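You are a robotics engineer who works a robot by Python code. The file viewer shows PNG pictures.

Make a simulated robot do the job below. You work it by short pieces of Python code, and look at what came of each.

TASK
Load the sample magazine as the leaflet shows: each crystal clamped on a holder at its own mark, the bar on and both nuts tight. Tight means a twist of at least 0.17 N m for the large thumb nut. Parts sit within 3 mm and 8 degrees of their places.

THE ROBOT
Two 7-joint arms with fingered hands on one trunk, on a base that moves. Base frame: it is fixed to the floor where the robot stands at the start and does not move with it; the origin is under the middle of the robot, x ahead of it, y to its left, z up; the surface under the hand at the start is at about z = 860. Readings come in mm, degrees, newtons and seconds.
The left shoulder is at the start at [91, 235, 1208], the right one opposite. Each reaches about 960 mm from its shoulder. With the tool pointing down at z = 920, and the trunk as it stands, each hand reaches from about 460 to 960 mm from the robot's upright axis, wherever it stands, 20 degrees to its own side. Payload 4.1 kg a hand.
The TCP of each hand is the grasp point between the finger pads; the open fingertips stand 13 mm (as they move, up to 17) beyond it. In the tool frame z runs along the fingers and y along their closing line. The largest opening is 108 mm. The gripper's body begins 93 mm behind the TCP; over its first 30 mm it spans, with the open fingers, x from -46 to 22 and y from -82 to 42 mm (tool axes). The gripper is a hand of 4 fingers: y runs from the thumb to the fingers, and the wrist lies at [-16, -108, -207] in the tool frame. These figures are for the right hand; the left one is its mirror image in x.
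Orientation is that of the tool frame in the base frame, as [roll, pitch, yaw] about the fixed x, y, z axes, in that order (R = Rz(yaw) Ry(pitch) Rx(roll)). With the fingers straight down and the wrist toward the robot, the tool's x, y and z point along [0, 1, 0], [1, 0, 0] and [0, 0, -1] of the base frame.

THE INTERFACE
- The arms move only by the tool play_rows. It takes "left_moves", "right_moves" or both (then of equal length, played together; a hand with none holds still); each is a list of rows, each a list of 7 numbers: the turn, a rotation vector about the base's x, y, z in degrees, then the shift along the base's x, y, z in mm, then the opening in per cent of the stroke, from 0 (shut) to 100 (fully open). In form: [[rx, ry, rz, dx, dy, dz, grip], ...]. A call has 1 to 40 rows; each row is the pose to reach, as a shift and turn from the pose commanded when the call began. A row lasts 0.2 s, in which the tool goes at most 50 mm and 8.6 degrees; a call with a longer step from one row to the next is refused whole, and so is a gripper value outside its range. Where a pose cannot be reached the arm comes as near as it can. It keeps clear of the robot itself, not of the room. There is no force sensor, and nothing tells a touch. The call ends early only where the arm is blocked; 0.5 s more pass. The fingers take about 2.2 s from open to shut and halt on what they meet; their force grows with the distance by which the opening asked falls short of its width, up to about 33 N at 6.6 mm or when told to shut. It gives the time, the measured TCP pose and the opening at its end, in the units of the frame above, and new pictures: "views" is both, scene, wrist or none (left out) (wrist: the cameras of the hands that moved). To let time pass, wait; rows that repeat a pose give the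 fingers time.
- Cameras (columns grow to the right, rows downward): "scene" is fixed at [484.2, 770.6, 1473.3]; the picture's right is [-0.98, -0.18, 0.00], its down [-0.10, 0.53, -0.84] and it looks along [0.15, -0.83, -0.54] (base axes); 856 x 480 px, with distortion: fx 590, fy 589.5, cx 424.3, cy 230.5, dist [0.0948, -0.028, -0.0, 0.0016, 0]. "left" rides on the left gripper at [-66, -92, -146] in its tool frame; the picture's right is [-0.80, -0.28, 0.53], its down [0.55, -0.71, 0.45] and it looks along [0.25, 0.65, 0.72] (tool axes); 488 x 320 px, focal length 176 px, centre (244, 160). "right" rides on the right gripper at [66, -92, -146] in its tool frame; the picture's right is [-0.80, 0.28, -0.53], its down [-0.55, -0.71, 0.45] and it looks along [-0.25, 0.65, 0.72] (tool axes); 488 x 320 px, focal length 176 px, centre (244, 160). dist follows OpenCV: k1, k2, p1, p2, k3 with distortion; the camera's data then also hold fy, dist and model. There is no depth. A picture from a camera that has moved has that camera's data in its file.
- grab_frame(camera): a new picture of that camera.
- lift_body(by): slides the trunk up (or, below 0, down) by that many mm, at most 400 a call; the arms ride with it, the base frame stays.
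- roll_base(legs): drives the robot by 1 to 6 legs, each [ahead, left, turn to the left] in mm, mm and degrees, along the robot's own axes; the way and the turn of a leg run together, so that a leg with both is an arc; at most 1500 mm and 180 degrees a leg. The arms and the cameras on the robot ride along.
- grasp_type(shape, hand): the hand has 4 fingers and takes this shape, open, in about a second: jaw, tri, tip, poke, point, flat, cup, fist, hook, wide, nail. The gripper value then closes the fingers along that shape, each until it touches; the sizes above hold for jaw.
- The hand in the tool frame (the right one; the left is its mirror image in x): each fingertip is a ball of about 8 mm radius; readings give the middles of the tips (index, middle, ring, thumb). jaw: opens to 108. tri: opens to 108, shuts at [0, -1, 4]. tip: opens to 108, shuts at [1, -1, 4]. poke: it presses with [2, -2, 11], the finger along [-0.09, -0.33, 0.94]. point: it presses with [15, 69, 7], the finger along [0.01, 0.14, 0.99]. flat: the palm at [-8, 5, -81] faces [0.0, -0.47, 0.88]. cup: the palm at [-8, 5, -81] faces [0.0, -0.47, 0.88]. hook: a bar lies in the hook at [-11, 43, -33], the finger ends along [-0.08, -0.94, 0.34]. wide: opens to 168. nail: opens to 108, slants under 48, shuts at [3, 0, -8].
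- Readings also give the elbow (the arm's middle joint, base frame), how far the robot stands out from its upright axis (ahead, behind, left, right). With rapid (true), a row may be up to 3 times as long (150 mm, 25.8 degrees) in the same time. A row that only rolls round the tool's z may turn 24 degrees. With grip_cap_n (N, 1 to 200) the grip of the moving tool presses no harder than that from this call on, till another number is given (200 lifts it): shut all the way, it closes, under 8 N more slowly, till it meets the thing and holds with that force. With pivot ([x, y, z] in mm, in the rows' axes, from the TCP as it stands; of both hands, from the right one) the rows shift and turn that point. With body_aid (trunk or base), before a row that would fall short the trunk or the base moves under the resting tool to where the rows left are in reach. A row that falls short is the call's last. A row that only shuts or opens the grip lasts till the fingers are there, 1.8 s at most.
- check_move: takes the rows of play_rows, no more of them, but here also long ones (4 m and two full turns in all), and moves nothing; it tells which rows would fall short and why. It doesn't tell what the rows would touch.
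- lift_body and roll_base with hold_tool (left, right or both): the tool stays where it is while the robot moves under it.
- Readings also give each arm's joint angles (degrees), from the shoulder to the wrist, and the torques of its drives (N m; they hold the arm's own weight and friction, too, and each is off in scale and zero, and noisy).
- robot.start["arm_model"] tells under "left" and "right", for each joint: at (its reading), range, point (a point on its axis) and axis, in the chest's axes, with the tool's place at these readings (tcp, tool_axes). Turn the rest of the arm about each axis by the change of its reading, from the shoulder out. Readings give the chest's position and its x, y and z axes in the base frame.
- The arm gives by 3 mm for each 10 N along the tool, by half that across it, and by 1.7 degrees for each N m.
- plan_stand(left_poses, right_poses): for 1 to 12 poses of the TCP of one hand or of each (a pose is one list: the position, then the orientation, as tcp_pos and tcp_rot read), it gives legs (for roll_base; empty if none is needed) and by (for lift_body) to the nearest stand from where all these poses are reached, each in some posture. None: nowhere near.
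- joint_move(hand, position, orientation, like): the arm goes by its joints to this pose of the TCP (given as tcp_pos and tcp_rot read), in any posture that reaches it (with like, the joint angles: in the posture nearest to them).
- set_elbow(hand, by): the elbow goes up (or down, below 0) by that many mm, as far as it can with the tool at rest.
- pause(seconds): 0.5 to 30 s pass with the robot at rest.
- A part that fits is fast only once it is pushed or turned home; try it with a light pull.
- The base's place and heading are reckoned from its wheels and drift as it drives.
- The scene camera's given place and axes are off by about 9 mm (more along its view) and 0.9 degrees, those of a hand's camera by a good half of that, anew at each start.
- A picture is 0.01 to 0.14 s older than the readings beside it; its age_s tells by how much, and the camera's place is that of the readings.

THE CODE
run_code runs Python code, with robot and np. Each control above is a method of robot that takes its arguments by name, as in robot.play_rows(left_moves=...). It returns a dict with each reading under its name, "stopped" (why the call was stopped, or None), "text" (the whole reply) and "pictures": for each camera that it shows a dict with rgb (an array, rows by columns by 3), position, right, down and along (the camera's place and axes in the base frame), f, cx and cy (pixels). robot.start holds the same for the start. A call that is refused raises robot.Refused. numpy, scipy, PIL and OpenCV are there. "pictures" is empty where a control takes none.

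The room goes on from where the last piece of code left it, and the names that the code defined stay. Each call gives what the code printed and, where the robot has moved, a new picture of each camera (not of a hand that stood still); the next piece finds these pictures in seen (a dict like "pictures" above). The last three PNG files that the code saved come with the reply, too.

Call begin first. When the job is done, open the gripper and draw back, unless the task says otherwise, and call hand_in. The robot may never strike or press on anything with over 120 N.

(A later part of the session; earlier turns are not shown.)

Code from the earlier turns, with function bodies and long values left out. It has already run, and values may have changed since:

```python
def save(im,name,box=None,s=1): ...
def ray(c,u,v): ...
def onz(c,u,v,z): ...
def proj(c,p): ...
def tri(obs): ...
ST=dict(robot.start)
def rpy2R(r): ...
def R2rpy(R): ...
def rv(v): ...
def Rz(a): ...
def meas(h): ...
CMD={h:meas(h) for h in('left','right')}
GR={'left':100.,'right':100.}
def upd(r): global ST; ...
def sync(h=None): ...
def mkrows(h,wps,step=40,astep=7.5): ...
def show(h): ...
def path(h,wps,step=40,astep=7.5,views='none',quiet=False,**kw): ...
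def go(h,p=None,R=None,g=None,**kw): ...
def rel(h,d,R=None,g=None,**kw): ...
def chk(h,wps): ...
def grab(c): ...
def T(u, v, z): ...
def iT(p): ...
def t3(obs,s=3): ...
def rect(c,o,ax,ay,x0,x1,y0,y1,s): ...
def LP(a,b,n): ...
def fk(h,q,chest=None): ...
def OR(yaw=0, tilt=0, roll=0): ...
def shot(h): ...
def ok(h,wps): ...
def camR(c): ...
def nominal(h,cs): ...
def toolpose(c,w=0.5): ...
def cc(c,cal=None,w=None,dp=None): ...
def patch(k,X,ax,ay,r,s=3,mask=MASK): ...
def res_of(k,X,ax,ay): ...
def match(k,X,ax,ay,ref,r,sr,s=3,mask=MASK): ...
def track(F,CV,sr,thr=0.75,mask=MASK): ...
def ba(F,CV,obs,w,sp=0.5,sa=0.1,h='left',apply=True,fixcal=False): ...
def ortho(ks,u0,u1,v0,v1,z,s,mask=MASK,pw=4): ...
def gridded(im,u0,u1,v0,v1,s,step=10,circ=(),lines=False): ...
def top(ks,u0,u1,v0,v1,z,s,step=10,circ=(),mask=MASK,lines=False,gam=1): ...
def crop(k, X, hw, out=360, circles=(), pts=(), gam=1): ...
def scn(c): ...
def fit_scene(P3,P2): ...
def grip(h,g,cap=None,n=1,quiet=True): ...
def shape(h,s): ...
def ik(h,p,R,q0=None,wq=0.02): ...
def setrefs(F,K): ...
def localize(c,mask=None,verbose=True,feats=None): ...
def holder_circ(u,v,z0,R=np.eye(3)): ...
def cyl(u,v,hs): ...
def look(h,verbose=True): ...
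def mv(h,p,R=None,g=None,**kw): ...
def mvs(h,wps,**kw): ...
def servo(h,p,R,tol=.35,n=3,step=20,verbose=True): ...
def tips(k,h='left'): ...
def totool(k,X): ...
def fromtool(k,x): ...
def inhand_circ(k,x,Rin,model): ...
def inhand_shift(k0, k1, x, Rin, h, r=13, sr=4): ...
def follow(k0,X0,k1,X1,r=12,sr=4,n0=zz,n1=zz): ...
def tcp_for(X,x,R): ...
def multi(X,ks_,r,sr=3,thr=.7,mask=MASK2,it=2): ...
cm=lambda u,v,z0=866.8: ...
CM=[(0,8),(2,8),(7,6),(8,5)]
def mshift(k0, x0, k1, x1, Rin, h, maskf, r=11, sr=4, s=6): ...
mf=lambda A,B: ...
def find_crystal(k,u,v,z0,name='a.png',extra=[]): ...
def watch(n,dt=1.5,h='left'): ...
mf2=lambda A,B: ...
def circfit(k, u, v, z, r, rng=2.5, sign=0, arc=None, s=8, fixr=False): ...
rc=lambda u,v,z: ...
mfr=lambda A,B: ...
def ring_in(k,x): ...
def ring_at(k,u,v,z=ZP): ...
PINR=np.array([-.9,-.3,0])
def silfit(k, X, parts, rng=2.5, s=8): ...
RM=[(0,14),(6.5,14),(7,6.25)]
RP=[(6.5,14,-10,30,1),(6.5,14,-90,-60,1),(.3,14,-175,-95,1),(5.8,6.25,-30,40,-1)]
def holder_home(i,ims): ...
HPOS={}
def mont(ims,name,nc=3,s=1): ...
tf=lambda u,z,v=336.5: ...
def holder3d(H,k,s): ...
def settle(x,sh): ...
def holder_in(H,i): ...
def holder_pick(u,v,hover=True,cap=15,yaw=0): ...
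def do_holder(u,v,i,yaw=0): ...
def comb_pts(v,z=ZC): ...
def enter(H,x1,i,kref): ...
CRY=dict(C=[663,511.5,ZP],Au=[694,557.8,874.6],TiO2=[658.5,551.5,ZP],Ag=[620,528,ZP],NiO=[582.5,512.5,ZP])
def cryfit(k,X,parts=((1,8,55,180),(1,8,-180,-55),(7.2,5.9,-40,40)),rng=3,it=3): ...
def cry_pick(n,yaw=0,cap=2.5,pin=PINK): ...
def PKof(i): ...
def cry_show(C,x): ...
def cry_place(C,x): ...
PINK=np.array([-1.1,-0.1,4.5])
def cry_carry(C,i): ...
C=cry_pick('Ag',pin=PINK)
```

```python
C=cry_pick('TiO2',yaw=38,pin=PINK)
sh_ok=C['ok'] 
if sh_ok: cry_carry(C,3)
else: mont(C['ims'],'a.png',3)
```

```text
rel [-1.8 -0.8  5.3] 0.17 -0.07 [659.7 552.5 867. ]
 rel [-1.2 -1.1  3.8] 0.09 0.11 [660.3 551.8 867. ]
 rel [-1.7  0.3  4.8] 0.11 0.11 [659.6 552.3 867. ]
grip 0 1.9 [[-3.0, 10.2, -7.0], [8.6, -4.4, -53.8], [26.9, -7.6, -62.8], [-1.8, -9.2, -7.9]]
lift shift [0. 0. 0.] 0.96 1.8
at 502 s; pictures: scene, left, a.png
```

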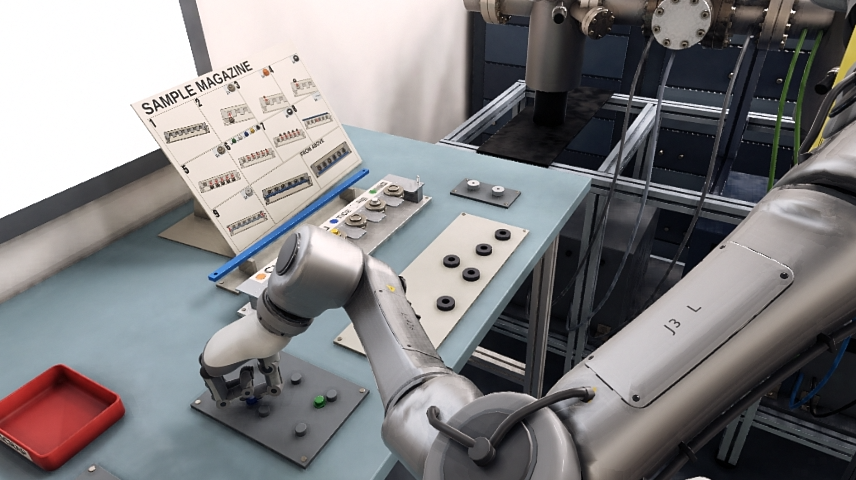

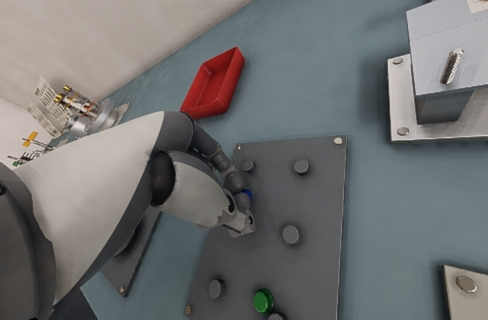

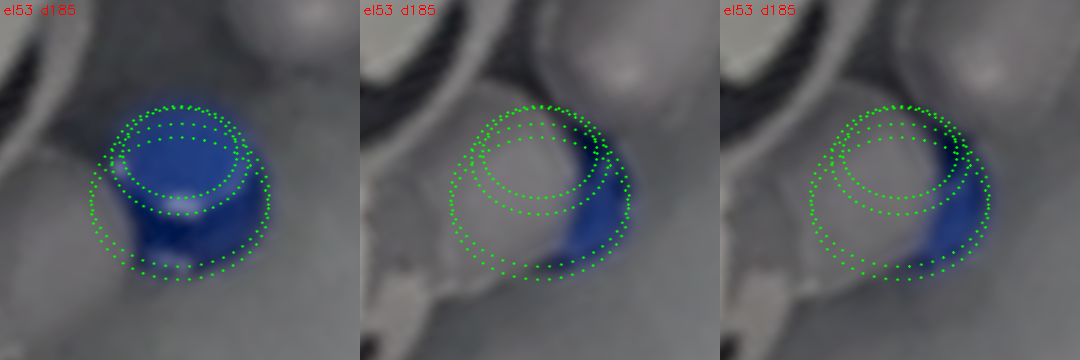

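```python
cry_carry(C,3)
```

```text
look left tcp [765.14, 178.5, 927.82] rot [0.19, -0.1, -0.19] off [ 0.3 -2.1  1.2] nf 21 dp [-0.3 -0.3 -0.6] open 2.9
[-1.9  0.5  4.9] [[-3.0, 10.2, -7.0], [8.2, -4.1, -56.6], [26.7, -6.7, -65.0], [-2.2, -10.3, -9.6]]
at 508 s; pictures: scene, left, a.png
```

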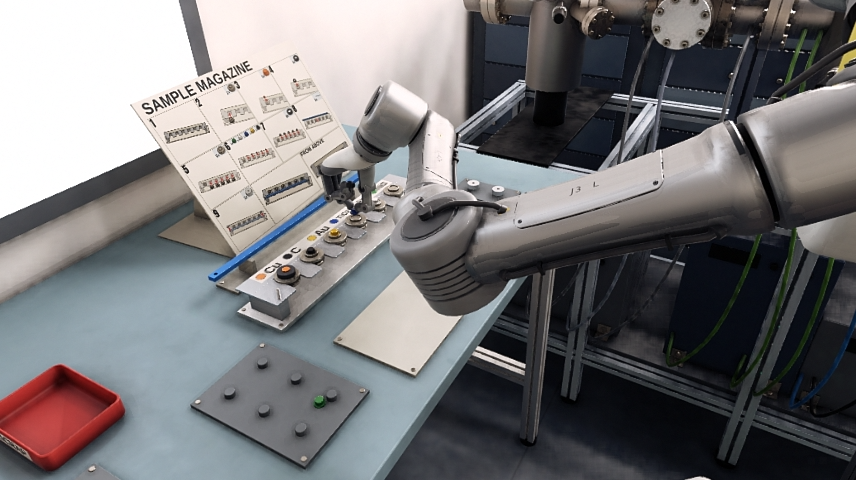

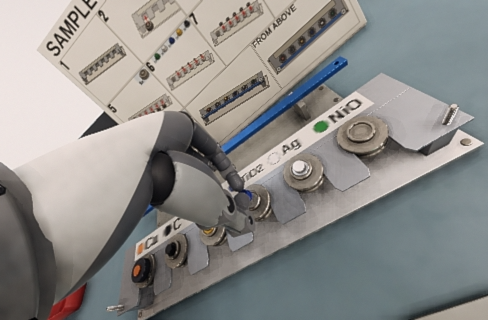

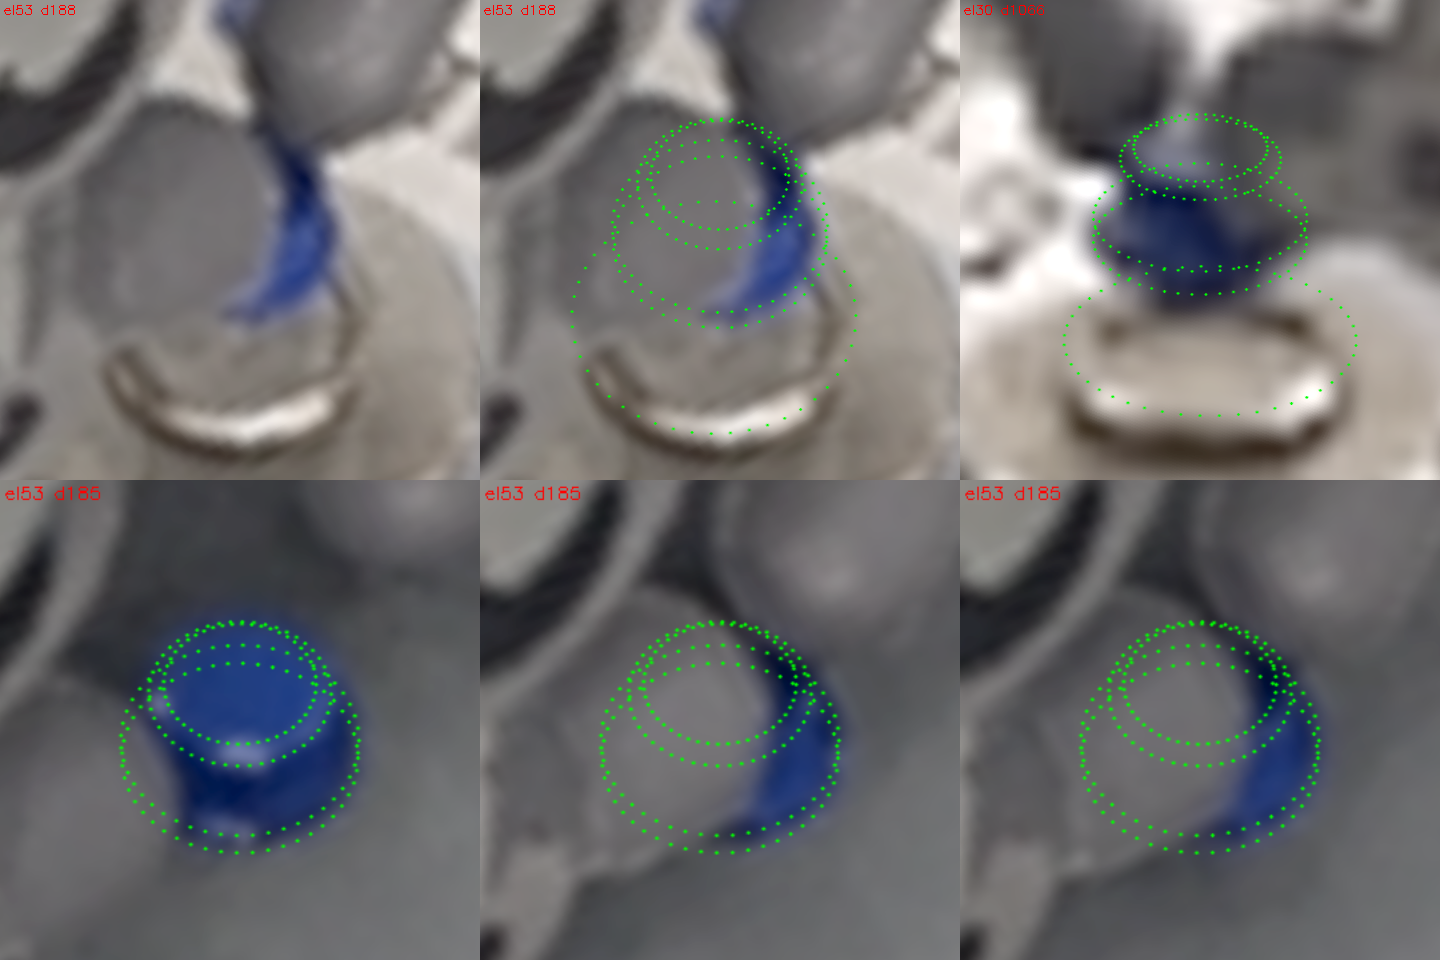

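```python
cry_place(C,np.array([-1.4,.25,4.9]))
```

```text
err [0.4 0.8 0.8] 2.9
 err [-0.3 -0.1  2.1] 2.6
 err [-0.3  0.2 -1.6] 2.7
at 513 s; pictures: scene, left, a.png
```

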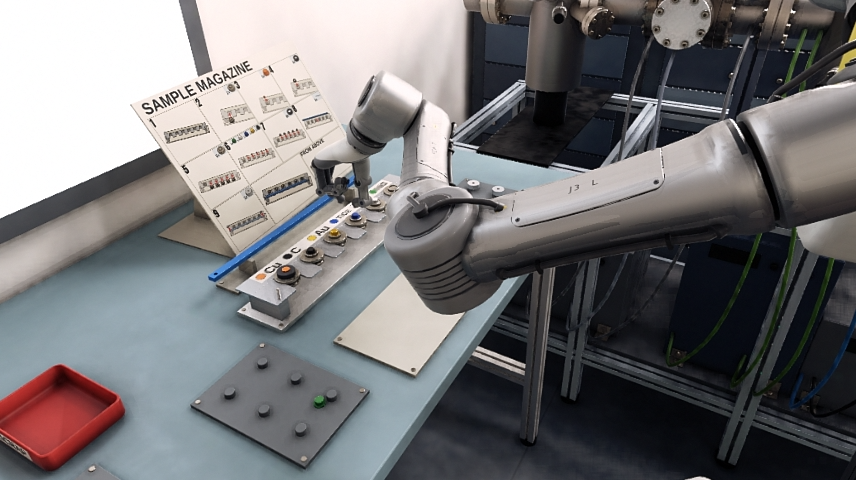

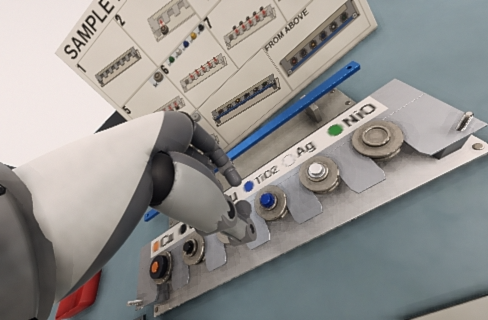

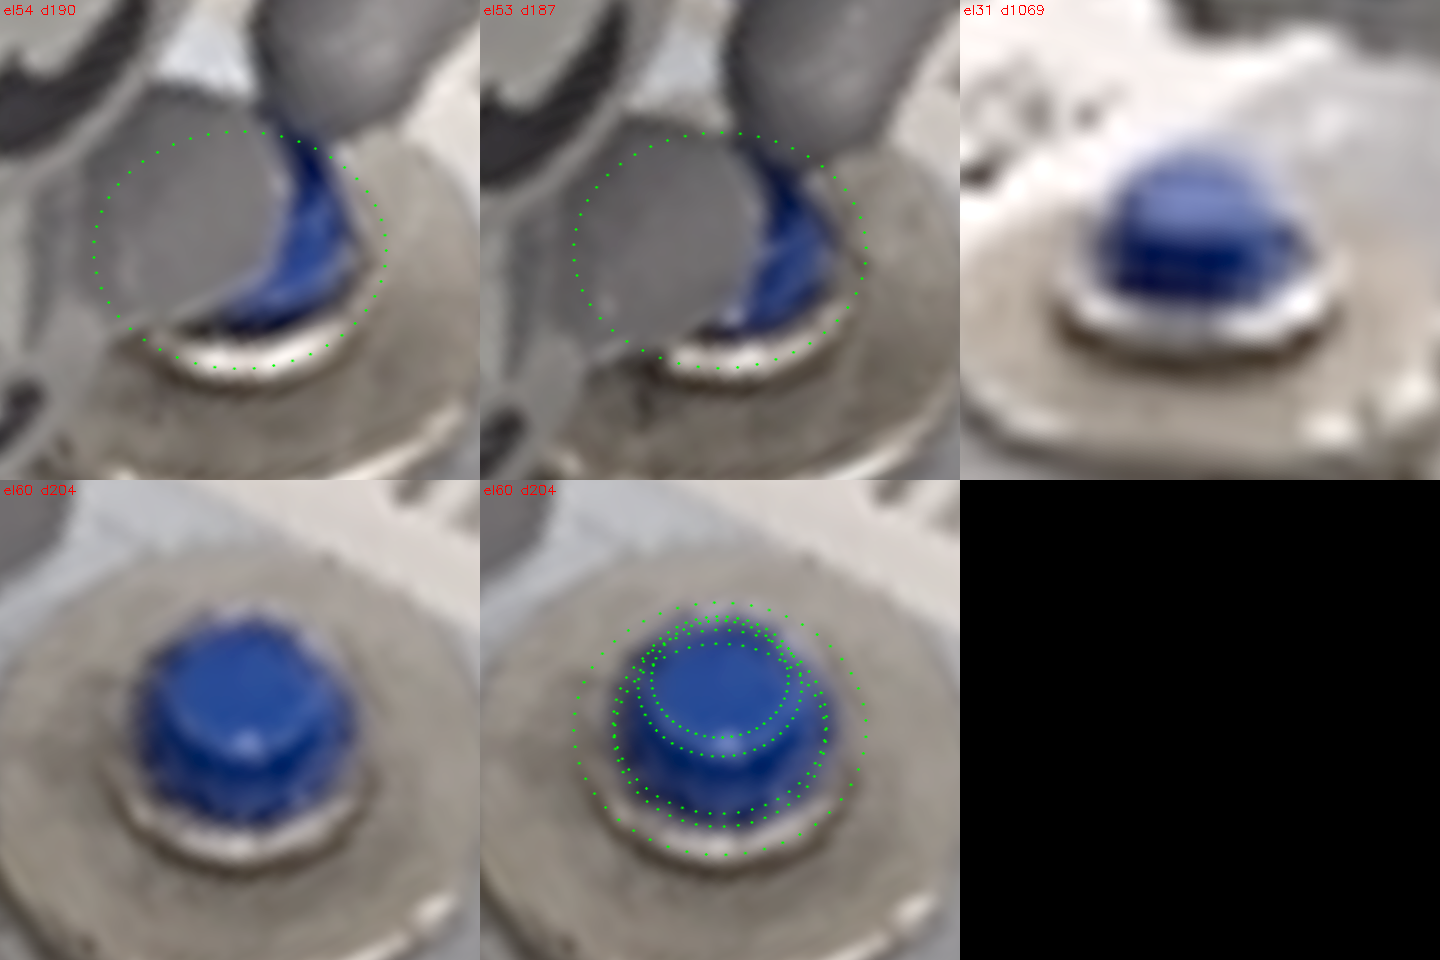

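```python
_cf=cryfit
def cryfit(k,X,parts=None,rng=3,it=3): return _cf(k,X,parts=((1,8,-95,-55),(1,8,55,80),(1,8,165,185),(7.2,5.9,-45,45)),rng=2.5)
C=cry_pick('NiO',yaw=-12,pin=PINK)
cryfit=_cf
mont(C['ims'],'a.png',3,s=1.3)
```

```text
rel [-1.6  1.5  3.7] 0.32 0.27 [582.9 512.8 867. ]
 rel [-0.3 -0.5  5.7] 0.25 0.21 [582.8 513.3 867. ]
 rel [-2.3 -0.4  3.9] 0.36 0.38 [583.2 512.2 867. ]
grip 0 3.8 [[-3.5, 10.1, -8.1], [8.8, -3.4, -55.4], [27.5, -6.9, -62.7], [-2.4, -11.3, -8.1]]
lift shift [-0.4 -0.6  0. ] 0.88 3.8
at 523 s; pictures: scene, left, a.png
```

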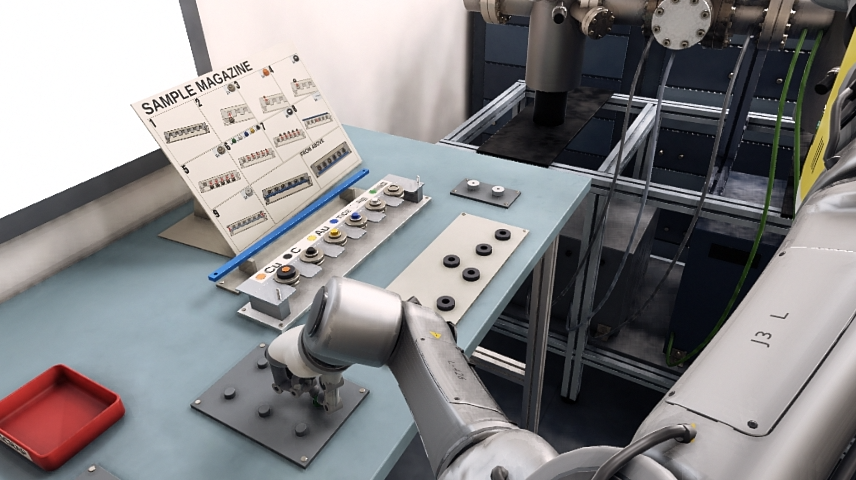

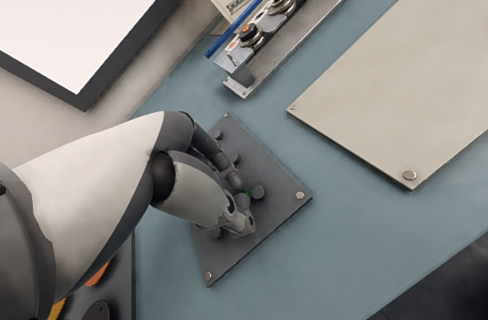

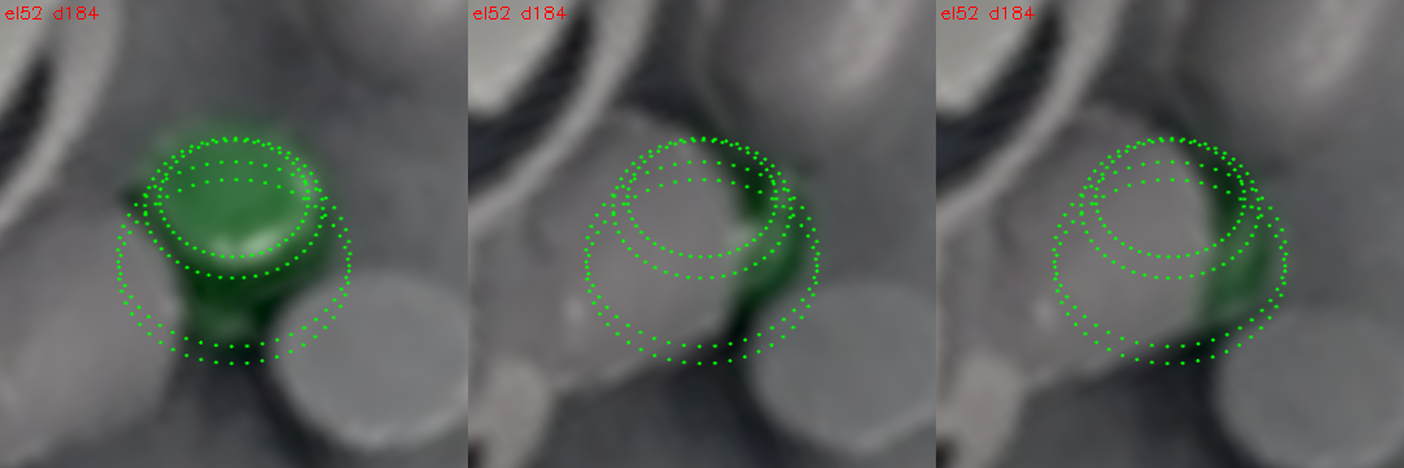

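```python
C['x0']=np.array([-.9,.2,4.3])
cry_carry(C,5)
```

```text
look left tcp [764.49, 53.83, 926.7] rot [-0.21, -0.28, 0.32] off [-0.4 -1.3  1.4] nf 21 dp [-0.3  0.3  0.3] open 3.5
[-1.1  0.4  4.4] [[-2.8, 9.4, -7.3], [9.1, -3.8, -55.6], [26.6, -6.4, -64.8], [-1.9, -10.2, -8.2]]
at 528 s; pictures: scene, left, a.png
```

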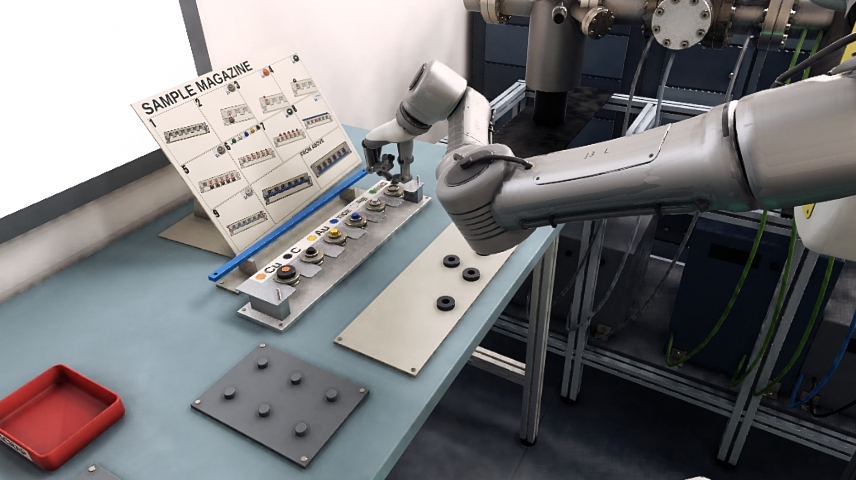

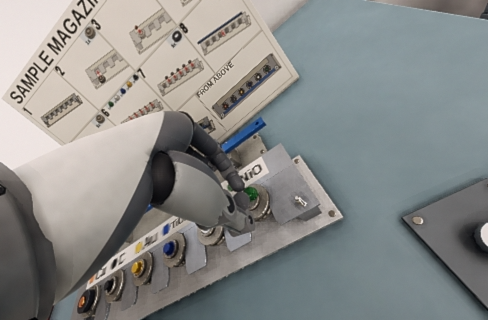

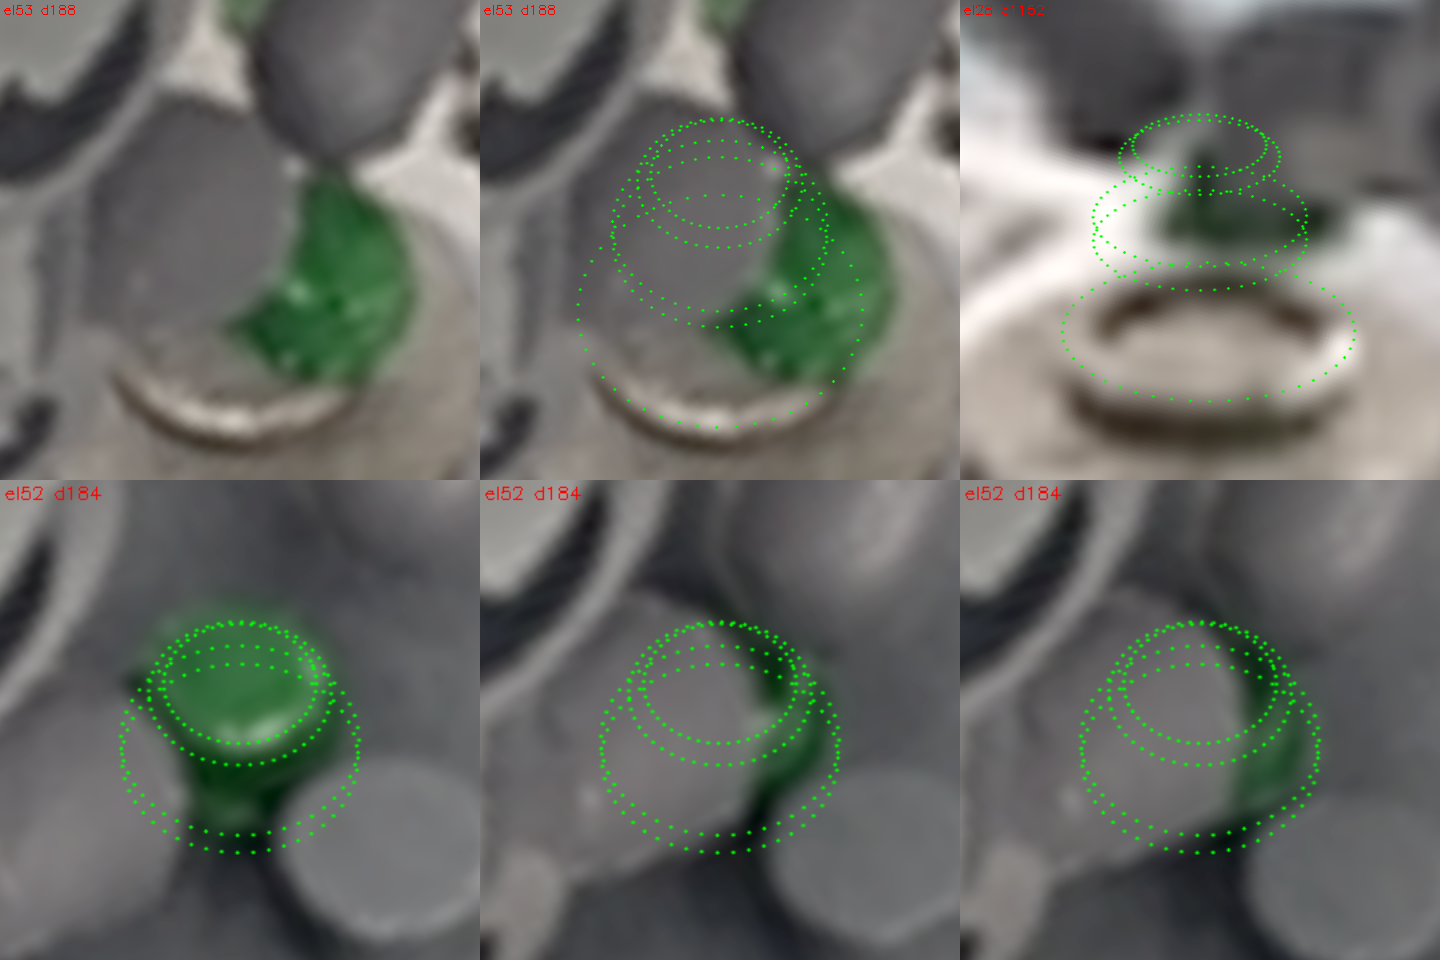

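```python
x=np.array([-7.1,.3,6.1]); P_=PKof(5); Rc=C['Rin'].T; bc=[(P_-[0,0,.8],11)]
im0=crop(C['k'],P_,18,480,inhand_circ(C['k'],x,C['Rin'],CM),gam=.7)
mvs('left',[(tcp_for(P_+[0,0,2],x,Rc),Rc,None,4),(tcp_for(P_+[0,0,-.8],x,Rc),Rc,None,3)]); k2=look('left',False); print(' err',iT(fromtool(k2,x)-P_).round(2),ST['left_opening']); s2=scn(grab('scene'))
mont([im0,crop(k2,P_,18,480,gam=.7),crop(k2,P_,18,480,inhand_circ(k2,x,C['Rin'],CM)+bc,gam=.7),crop(s2,P_,18,480,gam=.7)],'a.png',2)
```

```text
err [ 0.3  0.1 -1.1] 0.0
at 530 s; pictures: scene, left, a.png
```

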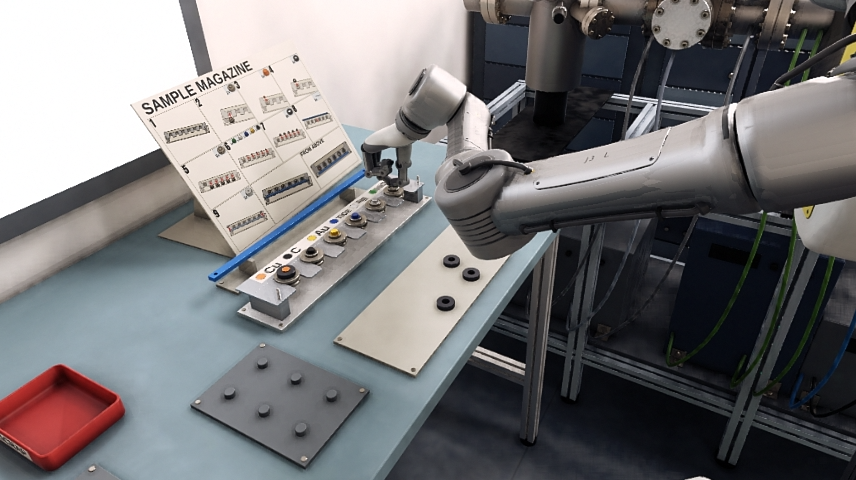

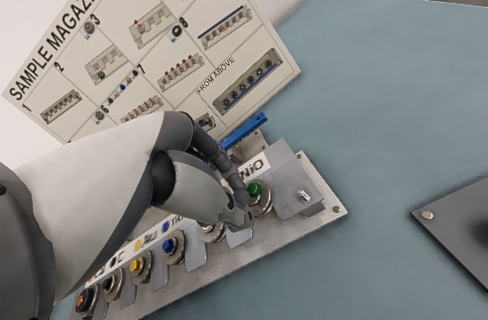

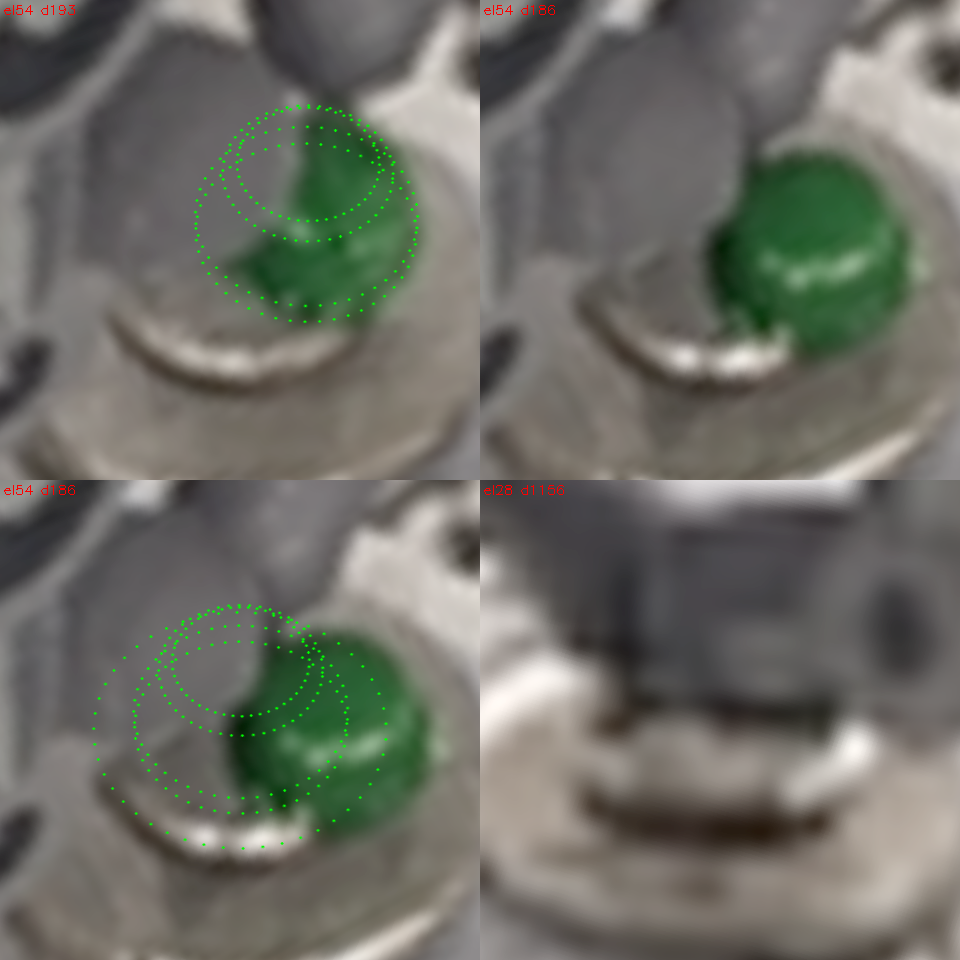

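```python
p0=CMD['left'][0].copy()
path('left',[(p0+T(0,2,3),None,None,3),(p0+T(0,4,16),None,None,6)],quiet=True); kA=look('left')
mv('left',T(775,90,950),OR(0),step=15); kB=look('left'); sd=scn(grab('scene'))
mv('left',T(770,40,945),OR(-35),step=15); kC=look('left')
mont([crop(kx,P_+T(0,-3,0),20,480,bc,gam=.7) for kx in (kA,kB,kC,sd)],'a.png',2,s=1.3)
```

```text
look left tcp [764.22, 63.31, 936.04] rot [0.06, -0.67, 0.38] off [-0.2 -1.4  0.8] nf 21 dp [-0.3  0.4  0.2] open 0.0
look left tcp [774.92, 90.18, 950.43] rot [0.34, 0.1, -0.26] off [-0.3 -1.2  1.3] nf 22 dp [ 0.7 -0.8 -0.1] open 0.0
look left tcp [770.41, 39.55, 945.73] rot [-0.46, -0.15, -34.7] off [ 0.2 -1.7  2. ] nf 2 dp [ 0.6 -1.4 -0.2] open 0.0
at 534 s; pictures: scene, left, a.png
```

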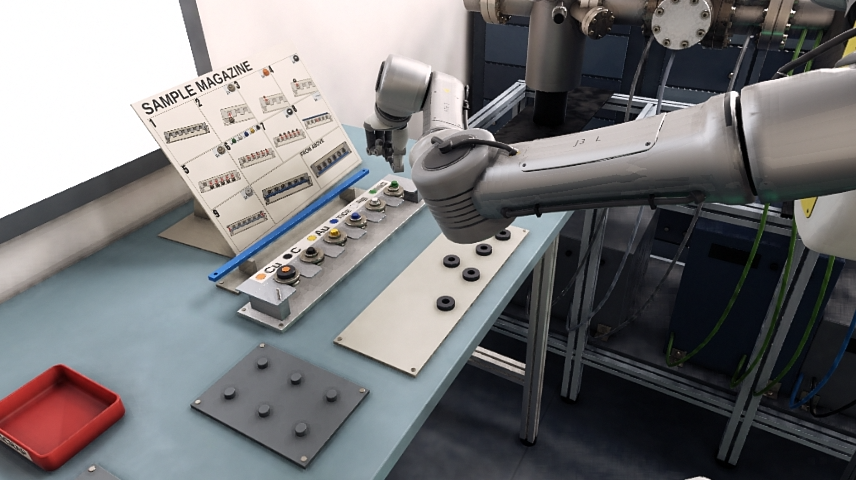

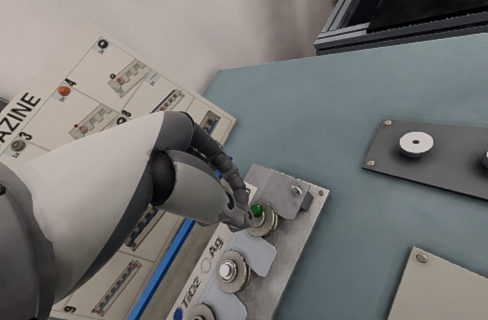

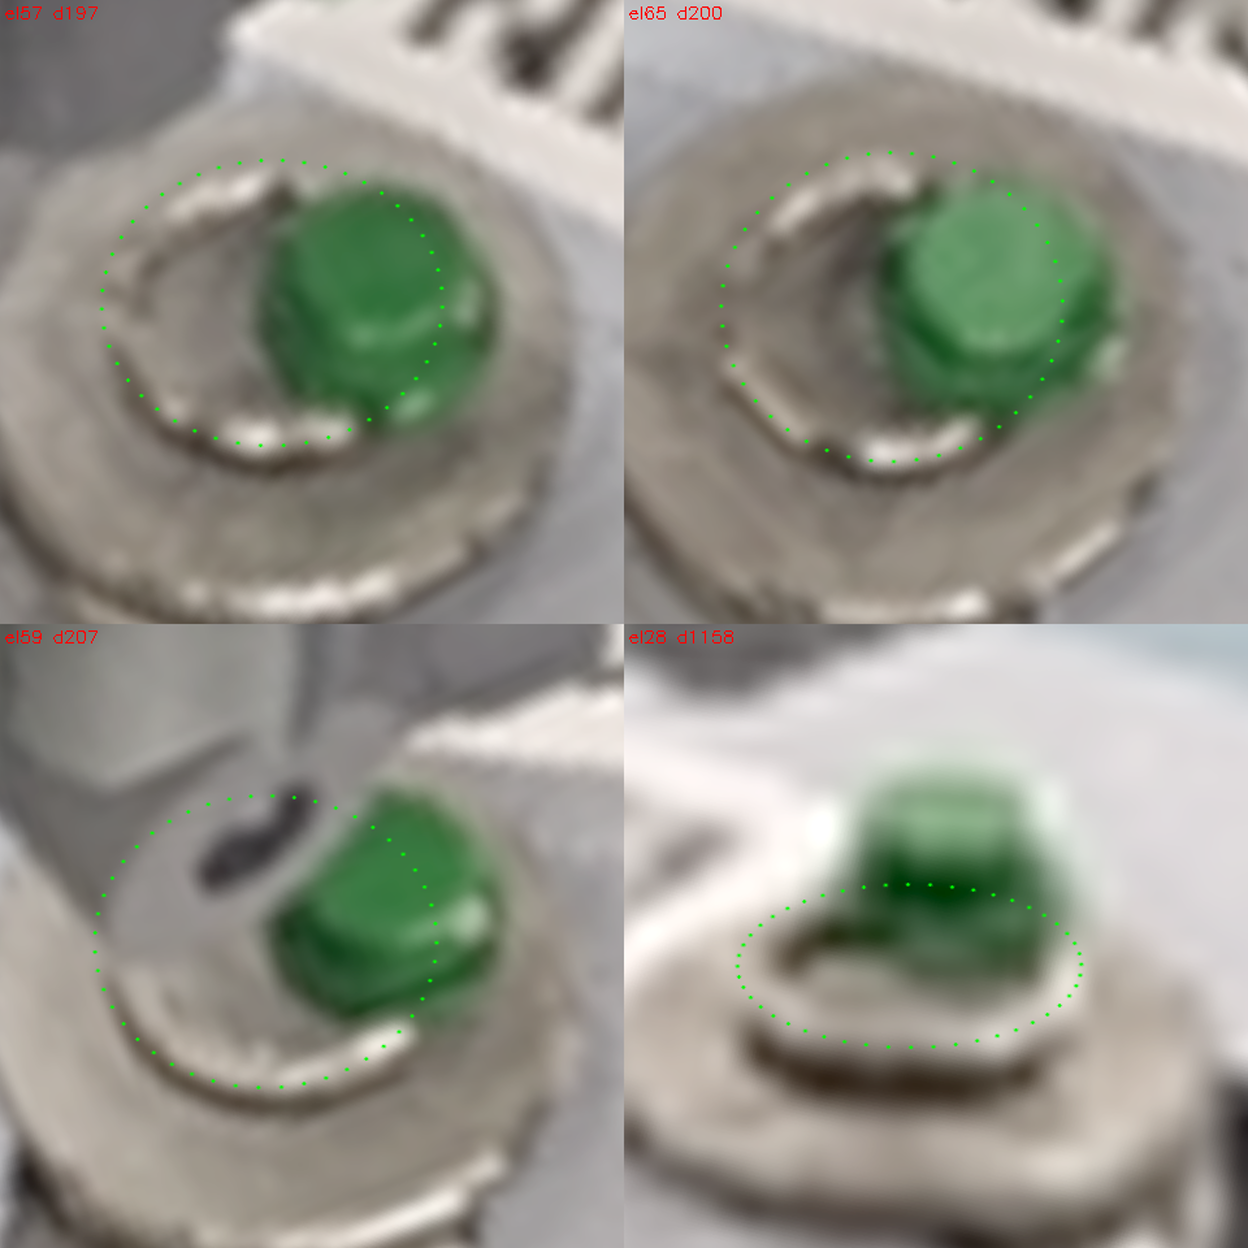

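```python
res=[]
for kx in (kA,kB):
    Y,e,dr=cryfit(kx,P_+T(1.3,-7.3,0)); res.append(iT(Y)); print(iT(Y-P_),e,dr)
CRY['NiO']=list(np.mean(res,0))
mv('left',T(768,50,945),OR(0),step=15)
C=cry_pick('NiO',yaw=0,pin=PINK); C['i']=5
mont(C['ims'],'a.png',3,s=1.3)
```

```text
[ 1.5 -6.9 -0. ] 0.1584650173083643 -0.2039268652017315
[ 1.9 -6.4 -0. ] 0.2921814634741222 -0.2951037133420289
 rel [-1.4 -0.5  4.5] 0.18 0.03 [765.7  45.8 915.3]
grip 0 4.1 [[-2.7, 9.7, -6.2], [8.8, -4.5, -54.9], [27.1, -6.7, -64.1], [-2.3, -11.1, -8.3]]
lift shift [0.  0.4 0. ] 0.88 4.1
at 541 s; pictures: scene, left, a.png
```

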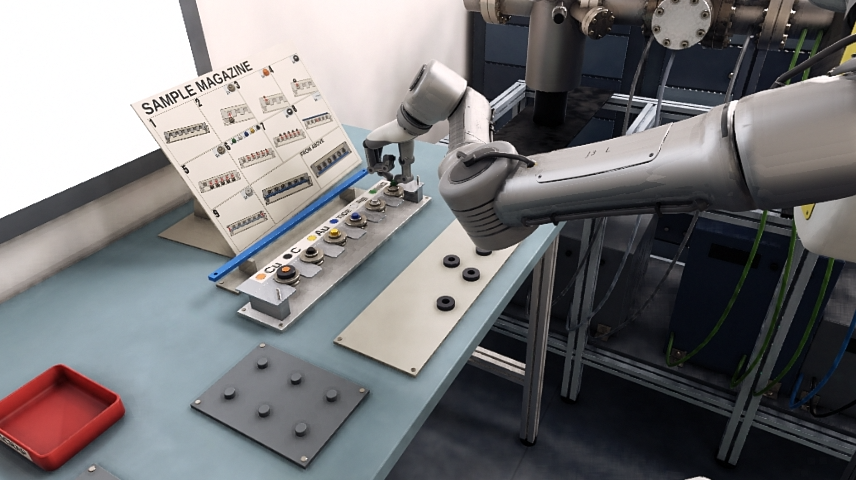

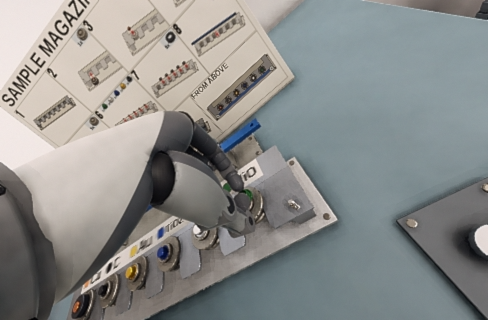

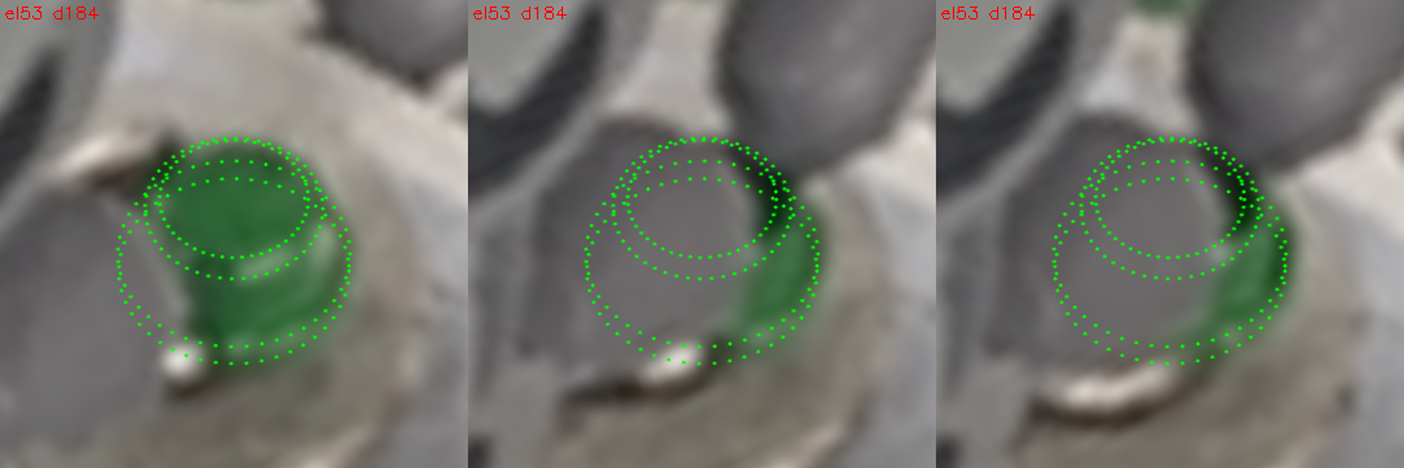

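```python
import inspect
r=cry_place(C,np.array([-1.7,-.1,4.5]))
print(r)
```

```text
 err [-0.  -0.1  1.6] 4.1
 err [ 0.  -0.1 -0.4] 4.5
None
at 545 s; pictures: scene, left, a.png
```

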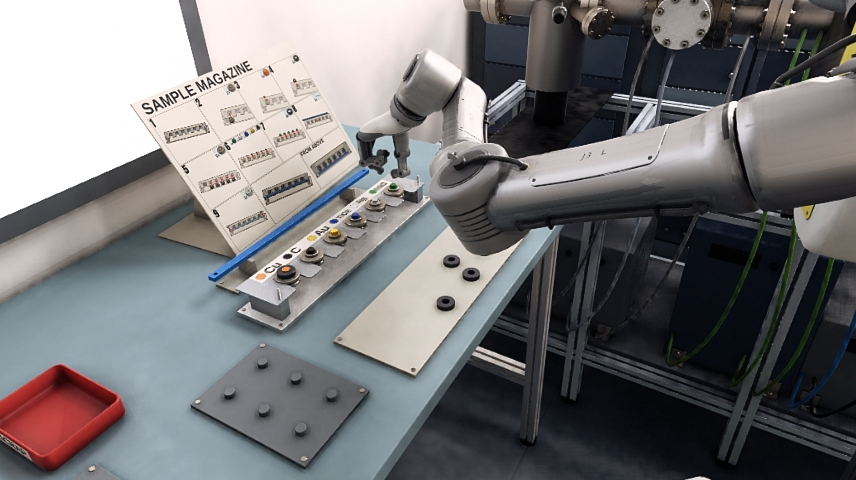

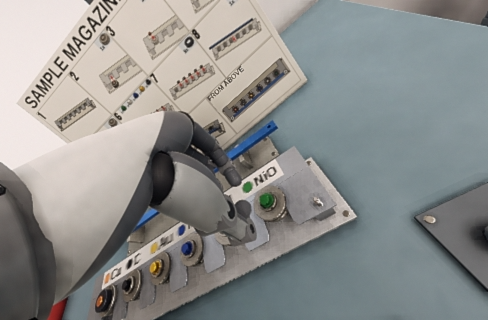

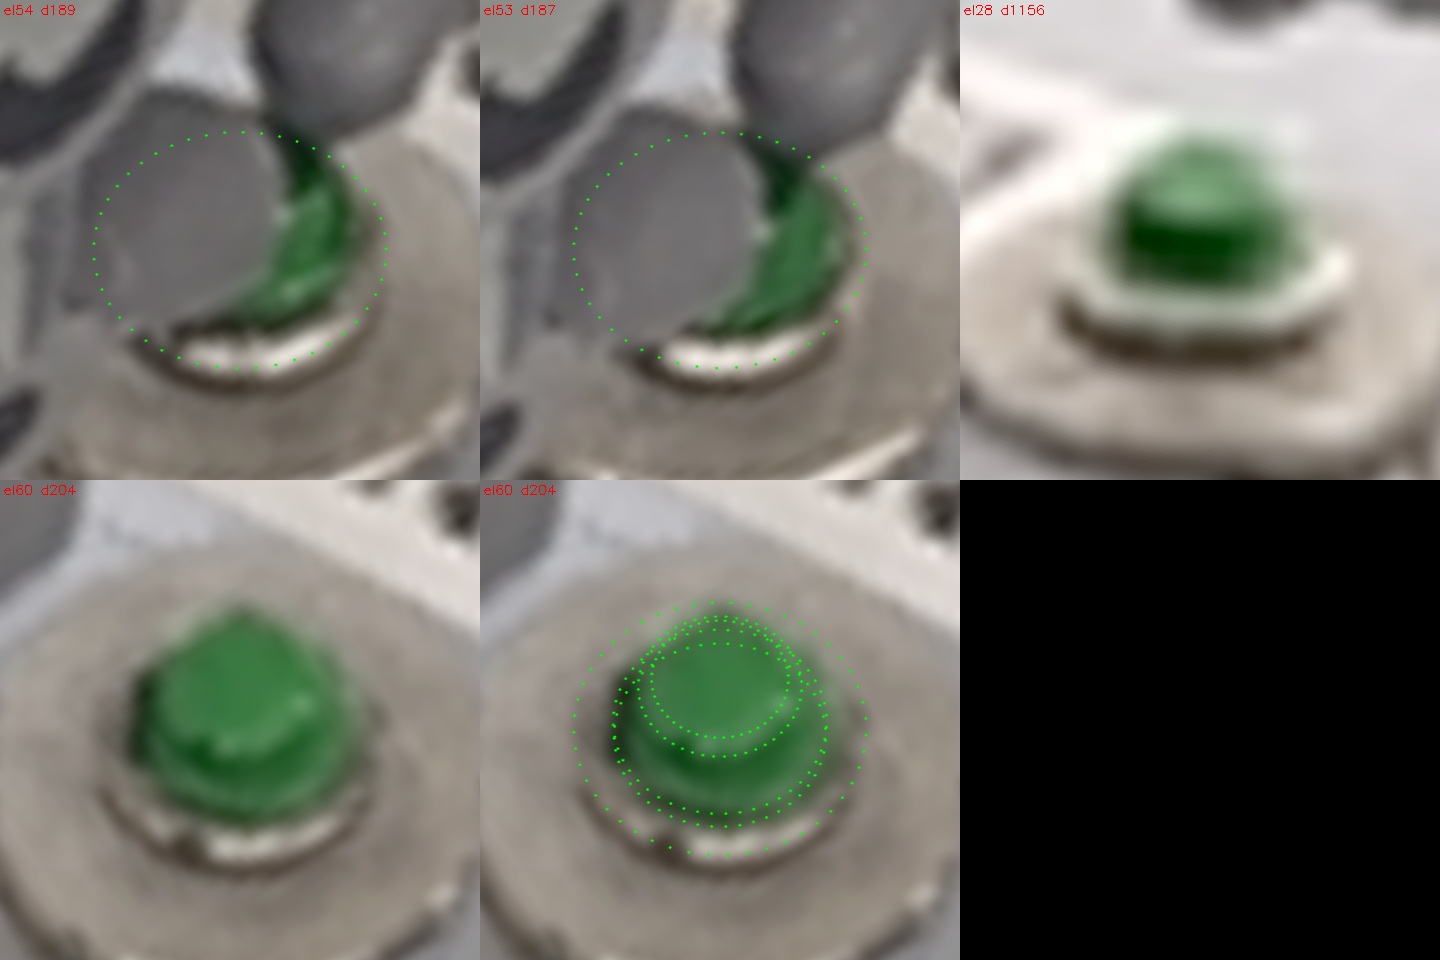

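```python
print(CM,RM,RP)
print([iT(h).round(1) for h in HPOS] if not isinstance(HPOS,dict) else {i:iT(h).round(1) for i,h in HPOS.items()})
sd=scn(grab('scene'))
mont([crop(sd,PKof(i),20,400,gam=.8) for i in range(6)],'a.png',3)
```

```text
[(0, 8), (2, 8), (7, 6), (8, 5)] [(0, 14), (6.5, 14), (7, 6.25)] [(6.5, 14, -10, 30, 1), (6.5, 14, -90, -60, 1), (0.3, 14, -175, -95, 1), (5.8, 6.25, -30, 40, -1)]
{1: array([765. , 301. , 894.8]), 2: array([764.7, 237.9, 894.8]), 3: array([764.8, 176.5, 894.8]), 4: array([764.4, 115.1, 894.8]), 5: array([764.4,  52.3, 894.8]), 0: array([764.3, 362.3, 894.8])}
at 545 s; pictures: a.png
```

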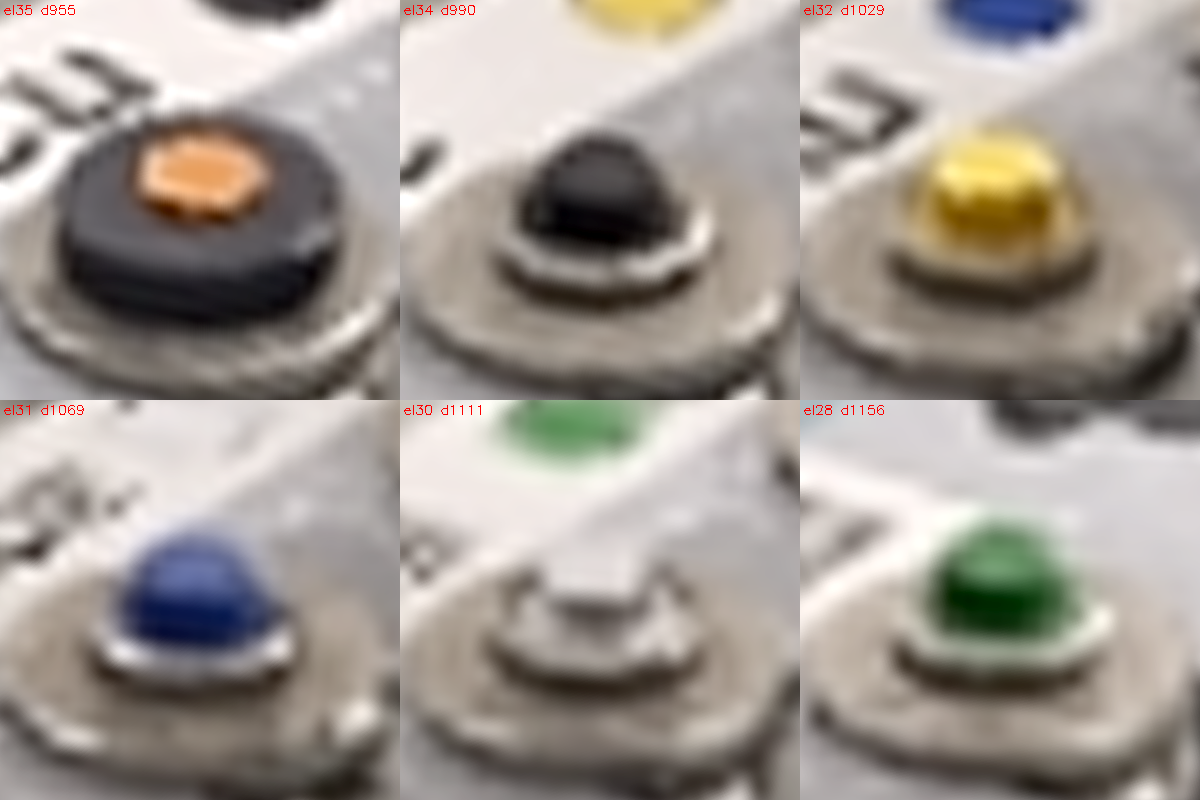

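```python
R0=OR(0)
mv('left',T(740,190,950),R0,step=30); k=look('left')
ims=[crop(k,PKof(i),18,400,gam=.7) for i in (3,4,5)]
PINR=np.array(PINR,float)
def ring_pick(u,v,yaw=0,cap=4):
    R=OR(yaw); p=iT(meas('left')[0])
    mvs('left',[(T(min(p[0],700),(p[1]*2+v)/3,max(p[2],945)),None,None,30),(T(u,v+2,915),R,None,35),(T(u,v+2,893),R,None,15)],astep=6)
    if GR['left']!=34: grip('left',34,cap=cap)
    k=look('left',False); Gc=ring_at(k,u,v); print(iT(Gc))
    k=servo('left',Gc+[0,0,12]-R@PINR,R,step=10,n=1,verbose=False); q=iT(Gc); Gc=ring_at(k,q[0],q[1])
    for j in range(3):
        mv('left',Gc+[0,0,4.5]-R@PINR,R,step=5); ka=look('left',False)
        Y,e=silfit(ka,Gc,RP); x0=totool(ka,Y); print(' rel',x0.round(2),round(e,2),iT(Y))
        if np.linalg.norm(Y-Gc)<1.5: Gc=(Gc+Y)/2
        if abs(x0[0]-PINR[0])<.6 and abs(x0[1]-PINR[1])<1.2 and abs(x0[2]-4.5)<.6: break
    Rin=(Rz(-yaw)@ka['tR']).T
    grip('left',0,cap=cap,n=4,quiet=False); kb=look('left',False)
    rel('left',[0,0,5],step=5,quiet=True); kc=look('left',False)
    x=np.array([x0[0]-.2,.9,x0[2]+.9])
    Y,e=silfit(kc,fromtool(kc,x),RP); x1=totool(kc,Y); print('in hand',x1.round(2),round(e,2),ST['left_opening'])
    ims=[crop(k_,fromtool(k_,xx)+[0,0,4],24,400,inhand_circ(k_,xx,Rin,RM),gam=.55) for k_,xx in ((ka,x0),(kb,x0),(kc,x1))]
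    return dict(x0=x0,x=x1,Rin=Rin,kb=kb,kc=kc,ims=ims)
G=ring_pick(532.5,266)
mont(ims+G['ims'],'a.png',3)
```

```text
look left tcp [741.17, 189.36, 949.33] rot [-0.02, -0.19, -0.04] off [ 0.6 -1.6  0.7] nf 20 dp [-0.3  0.3 -0.9] open 17.2
ring [532.66, 265.44, 14.2, 0.1] [532.76, 265.38, 14.2, 0.05]
[532.7 265.4 867. ]
ring [533.32, 265.91, 14.2, 0.07] [533.33, 265.97, 14.2, 0.03]
 rel [-1.  -0.8  3.4] 0.07 [532.7 265.2 867. ]
 rel [-0.8 -0.2  5.1] 0.17 [533.2 265.6 867. ]
 rel [-0.8 -0.2  5.3] 0.08 [533.3 265.6 867. ]
grip 0 20.1 [[-1.6, 17.6, -7.6], [10.2, -2.5, -59.1], [27.3, -6.1, -66.2], [0.3, -18.1, -8.8]]
in hand [-0.9  1.4  6.2] 0.29 19.2
at 555 s; pictures: scene, left, a.png
```

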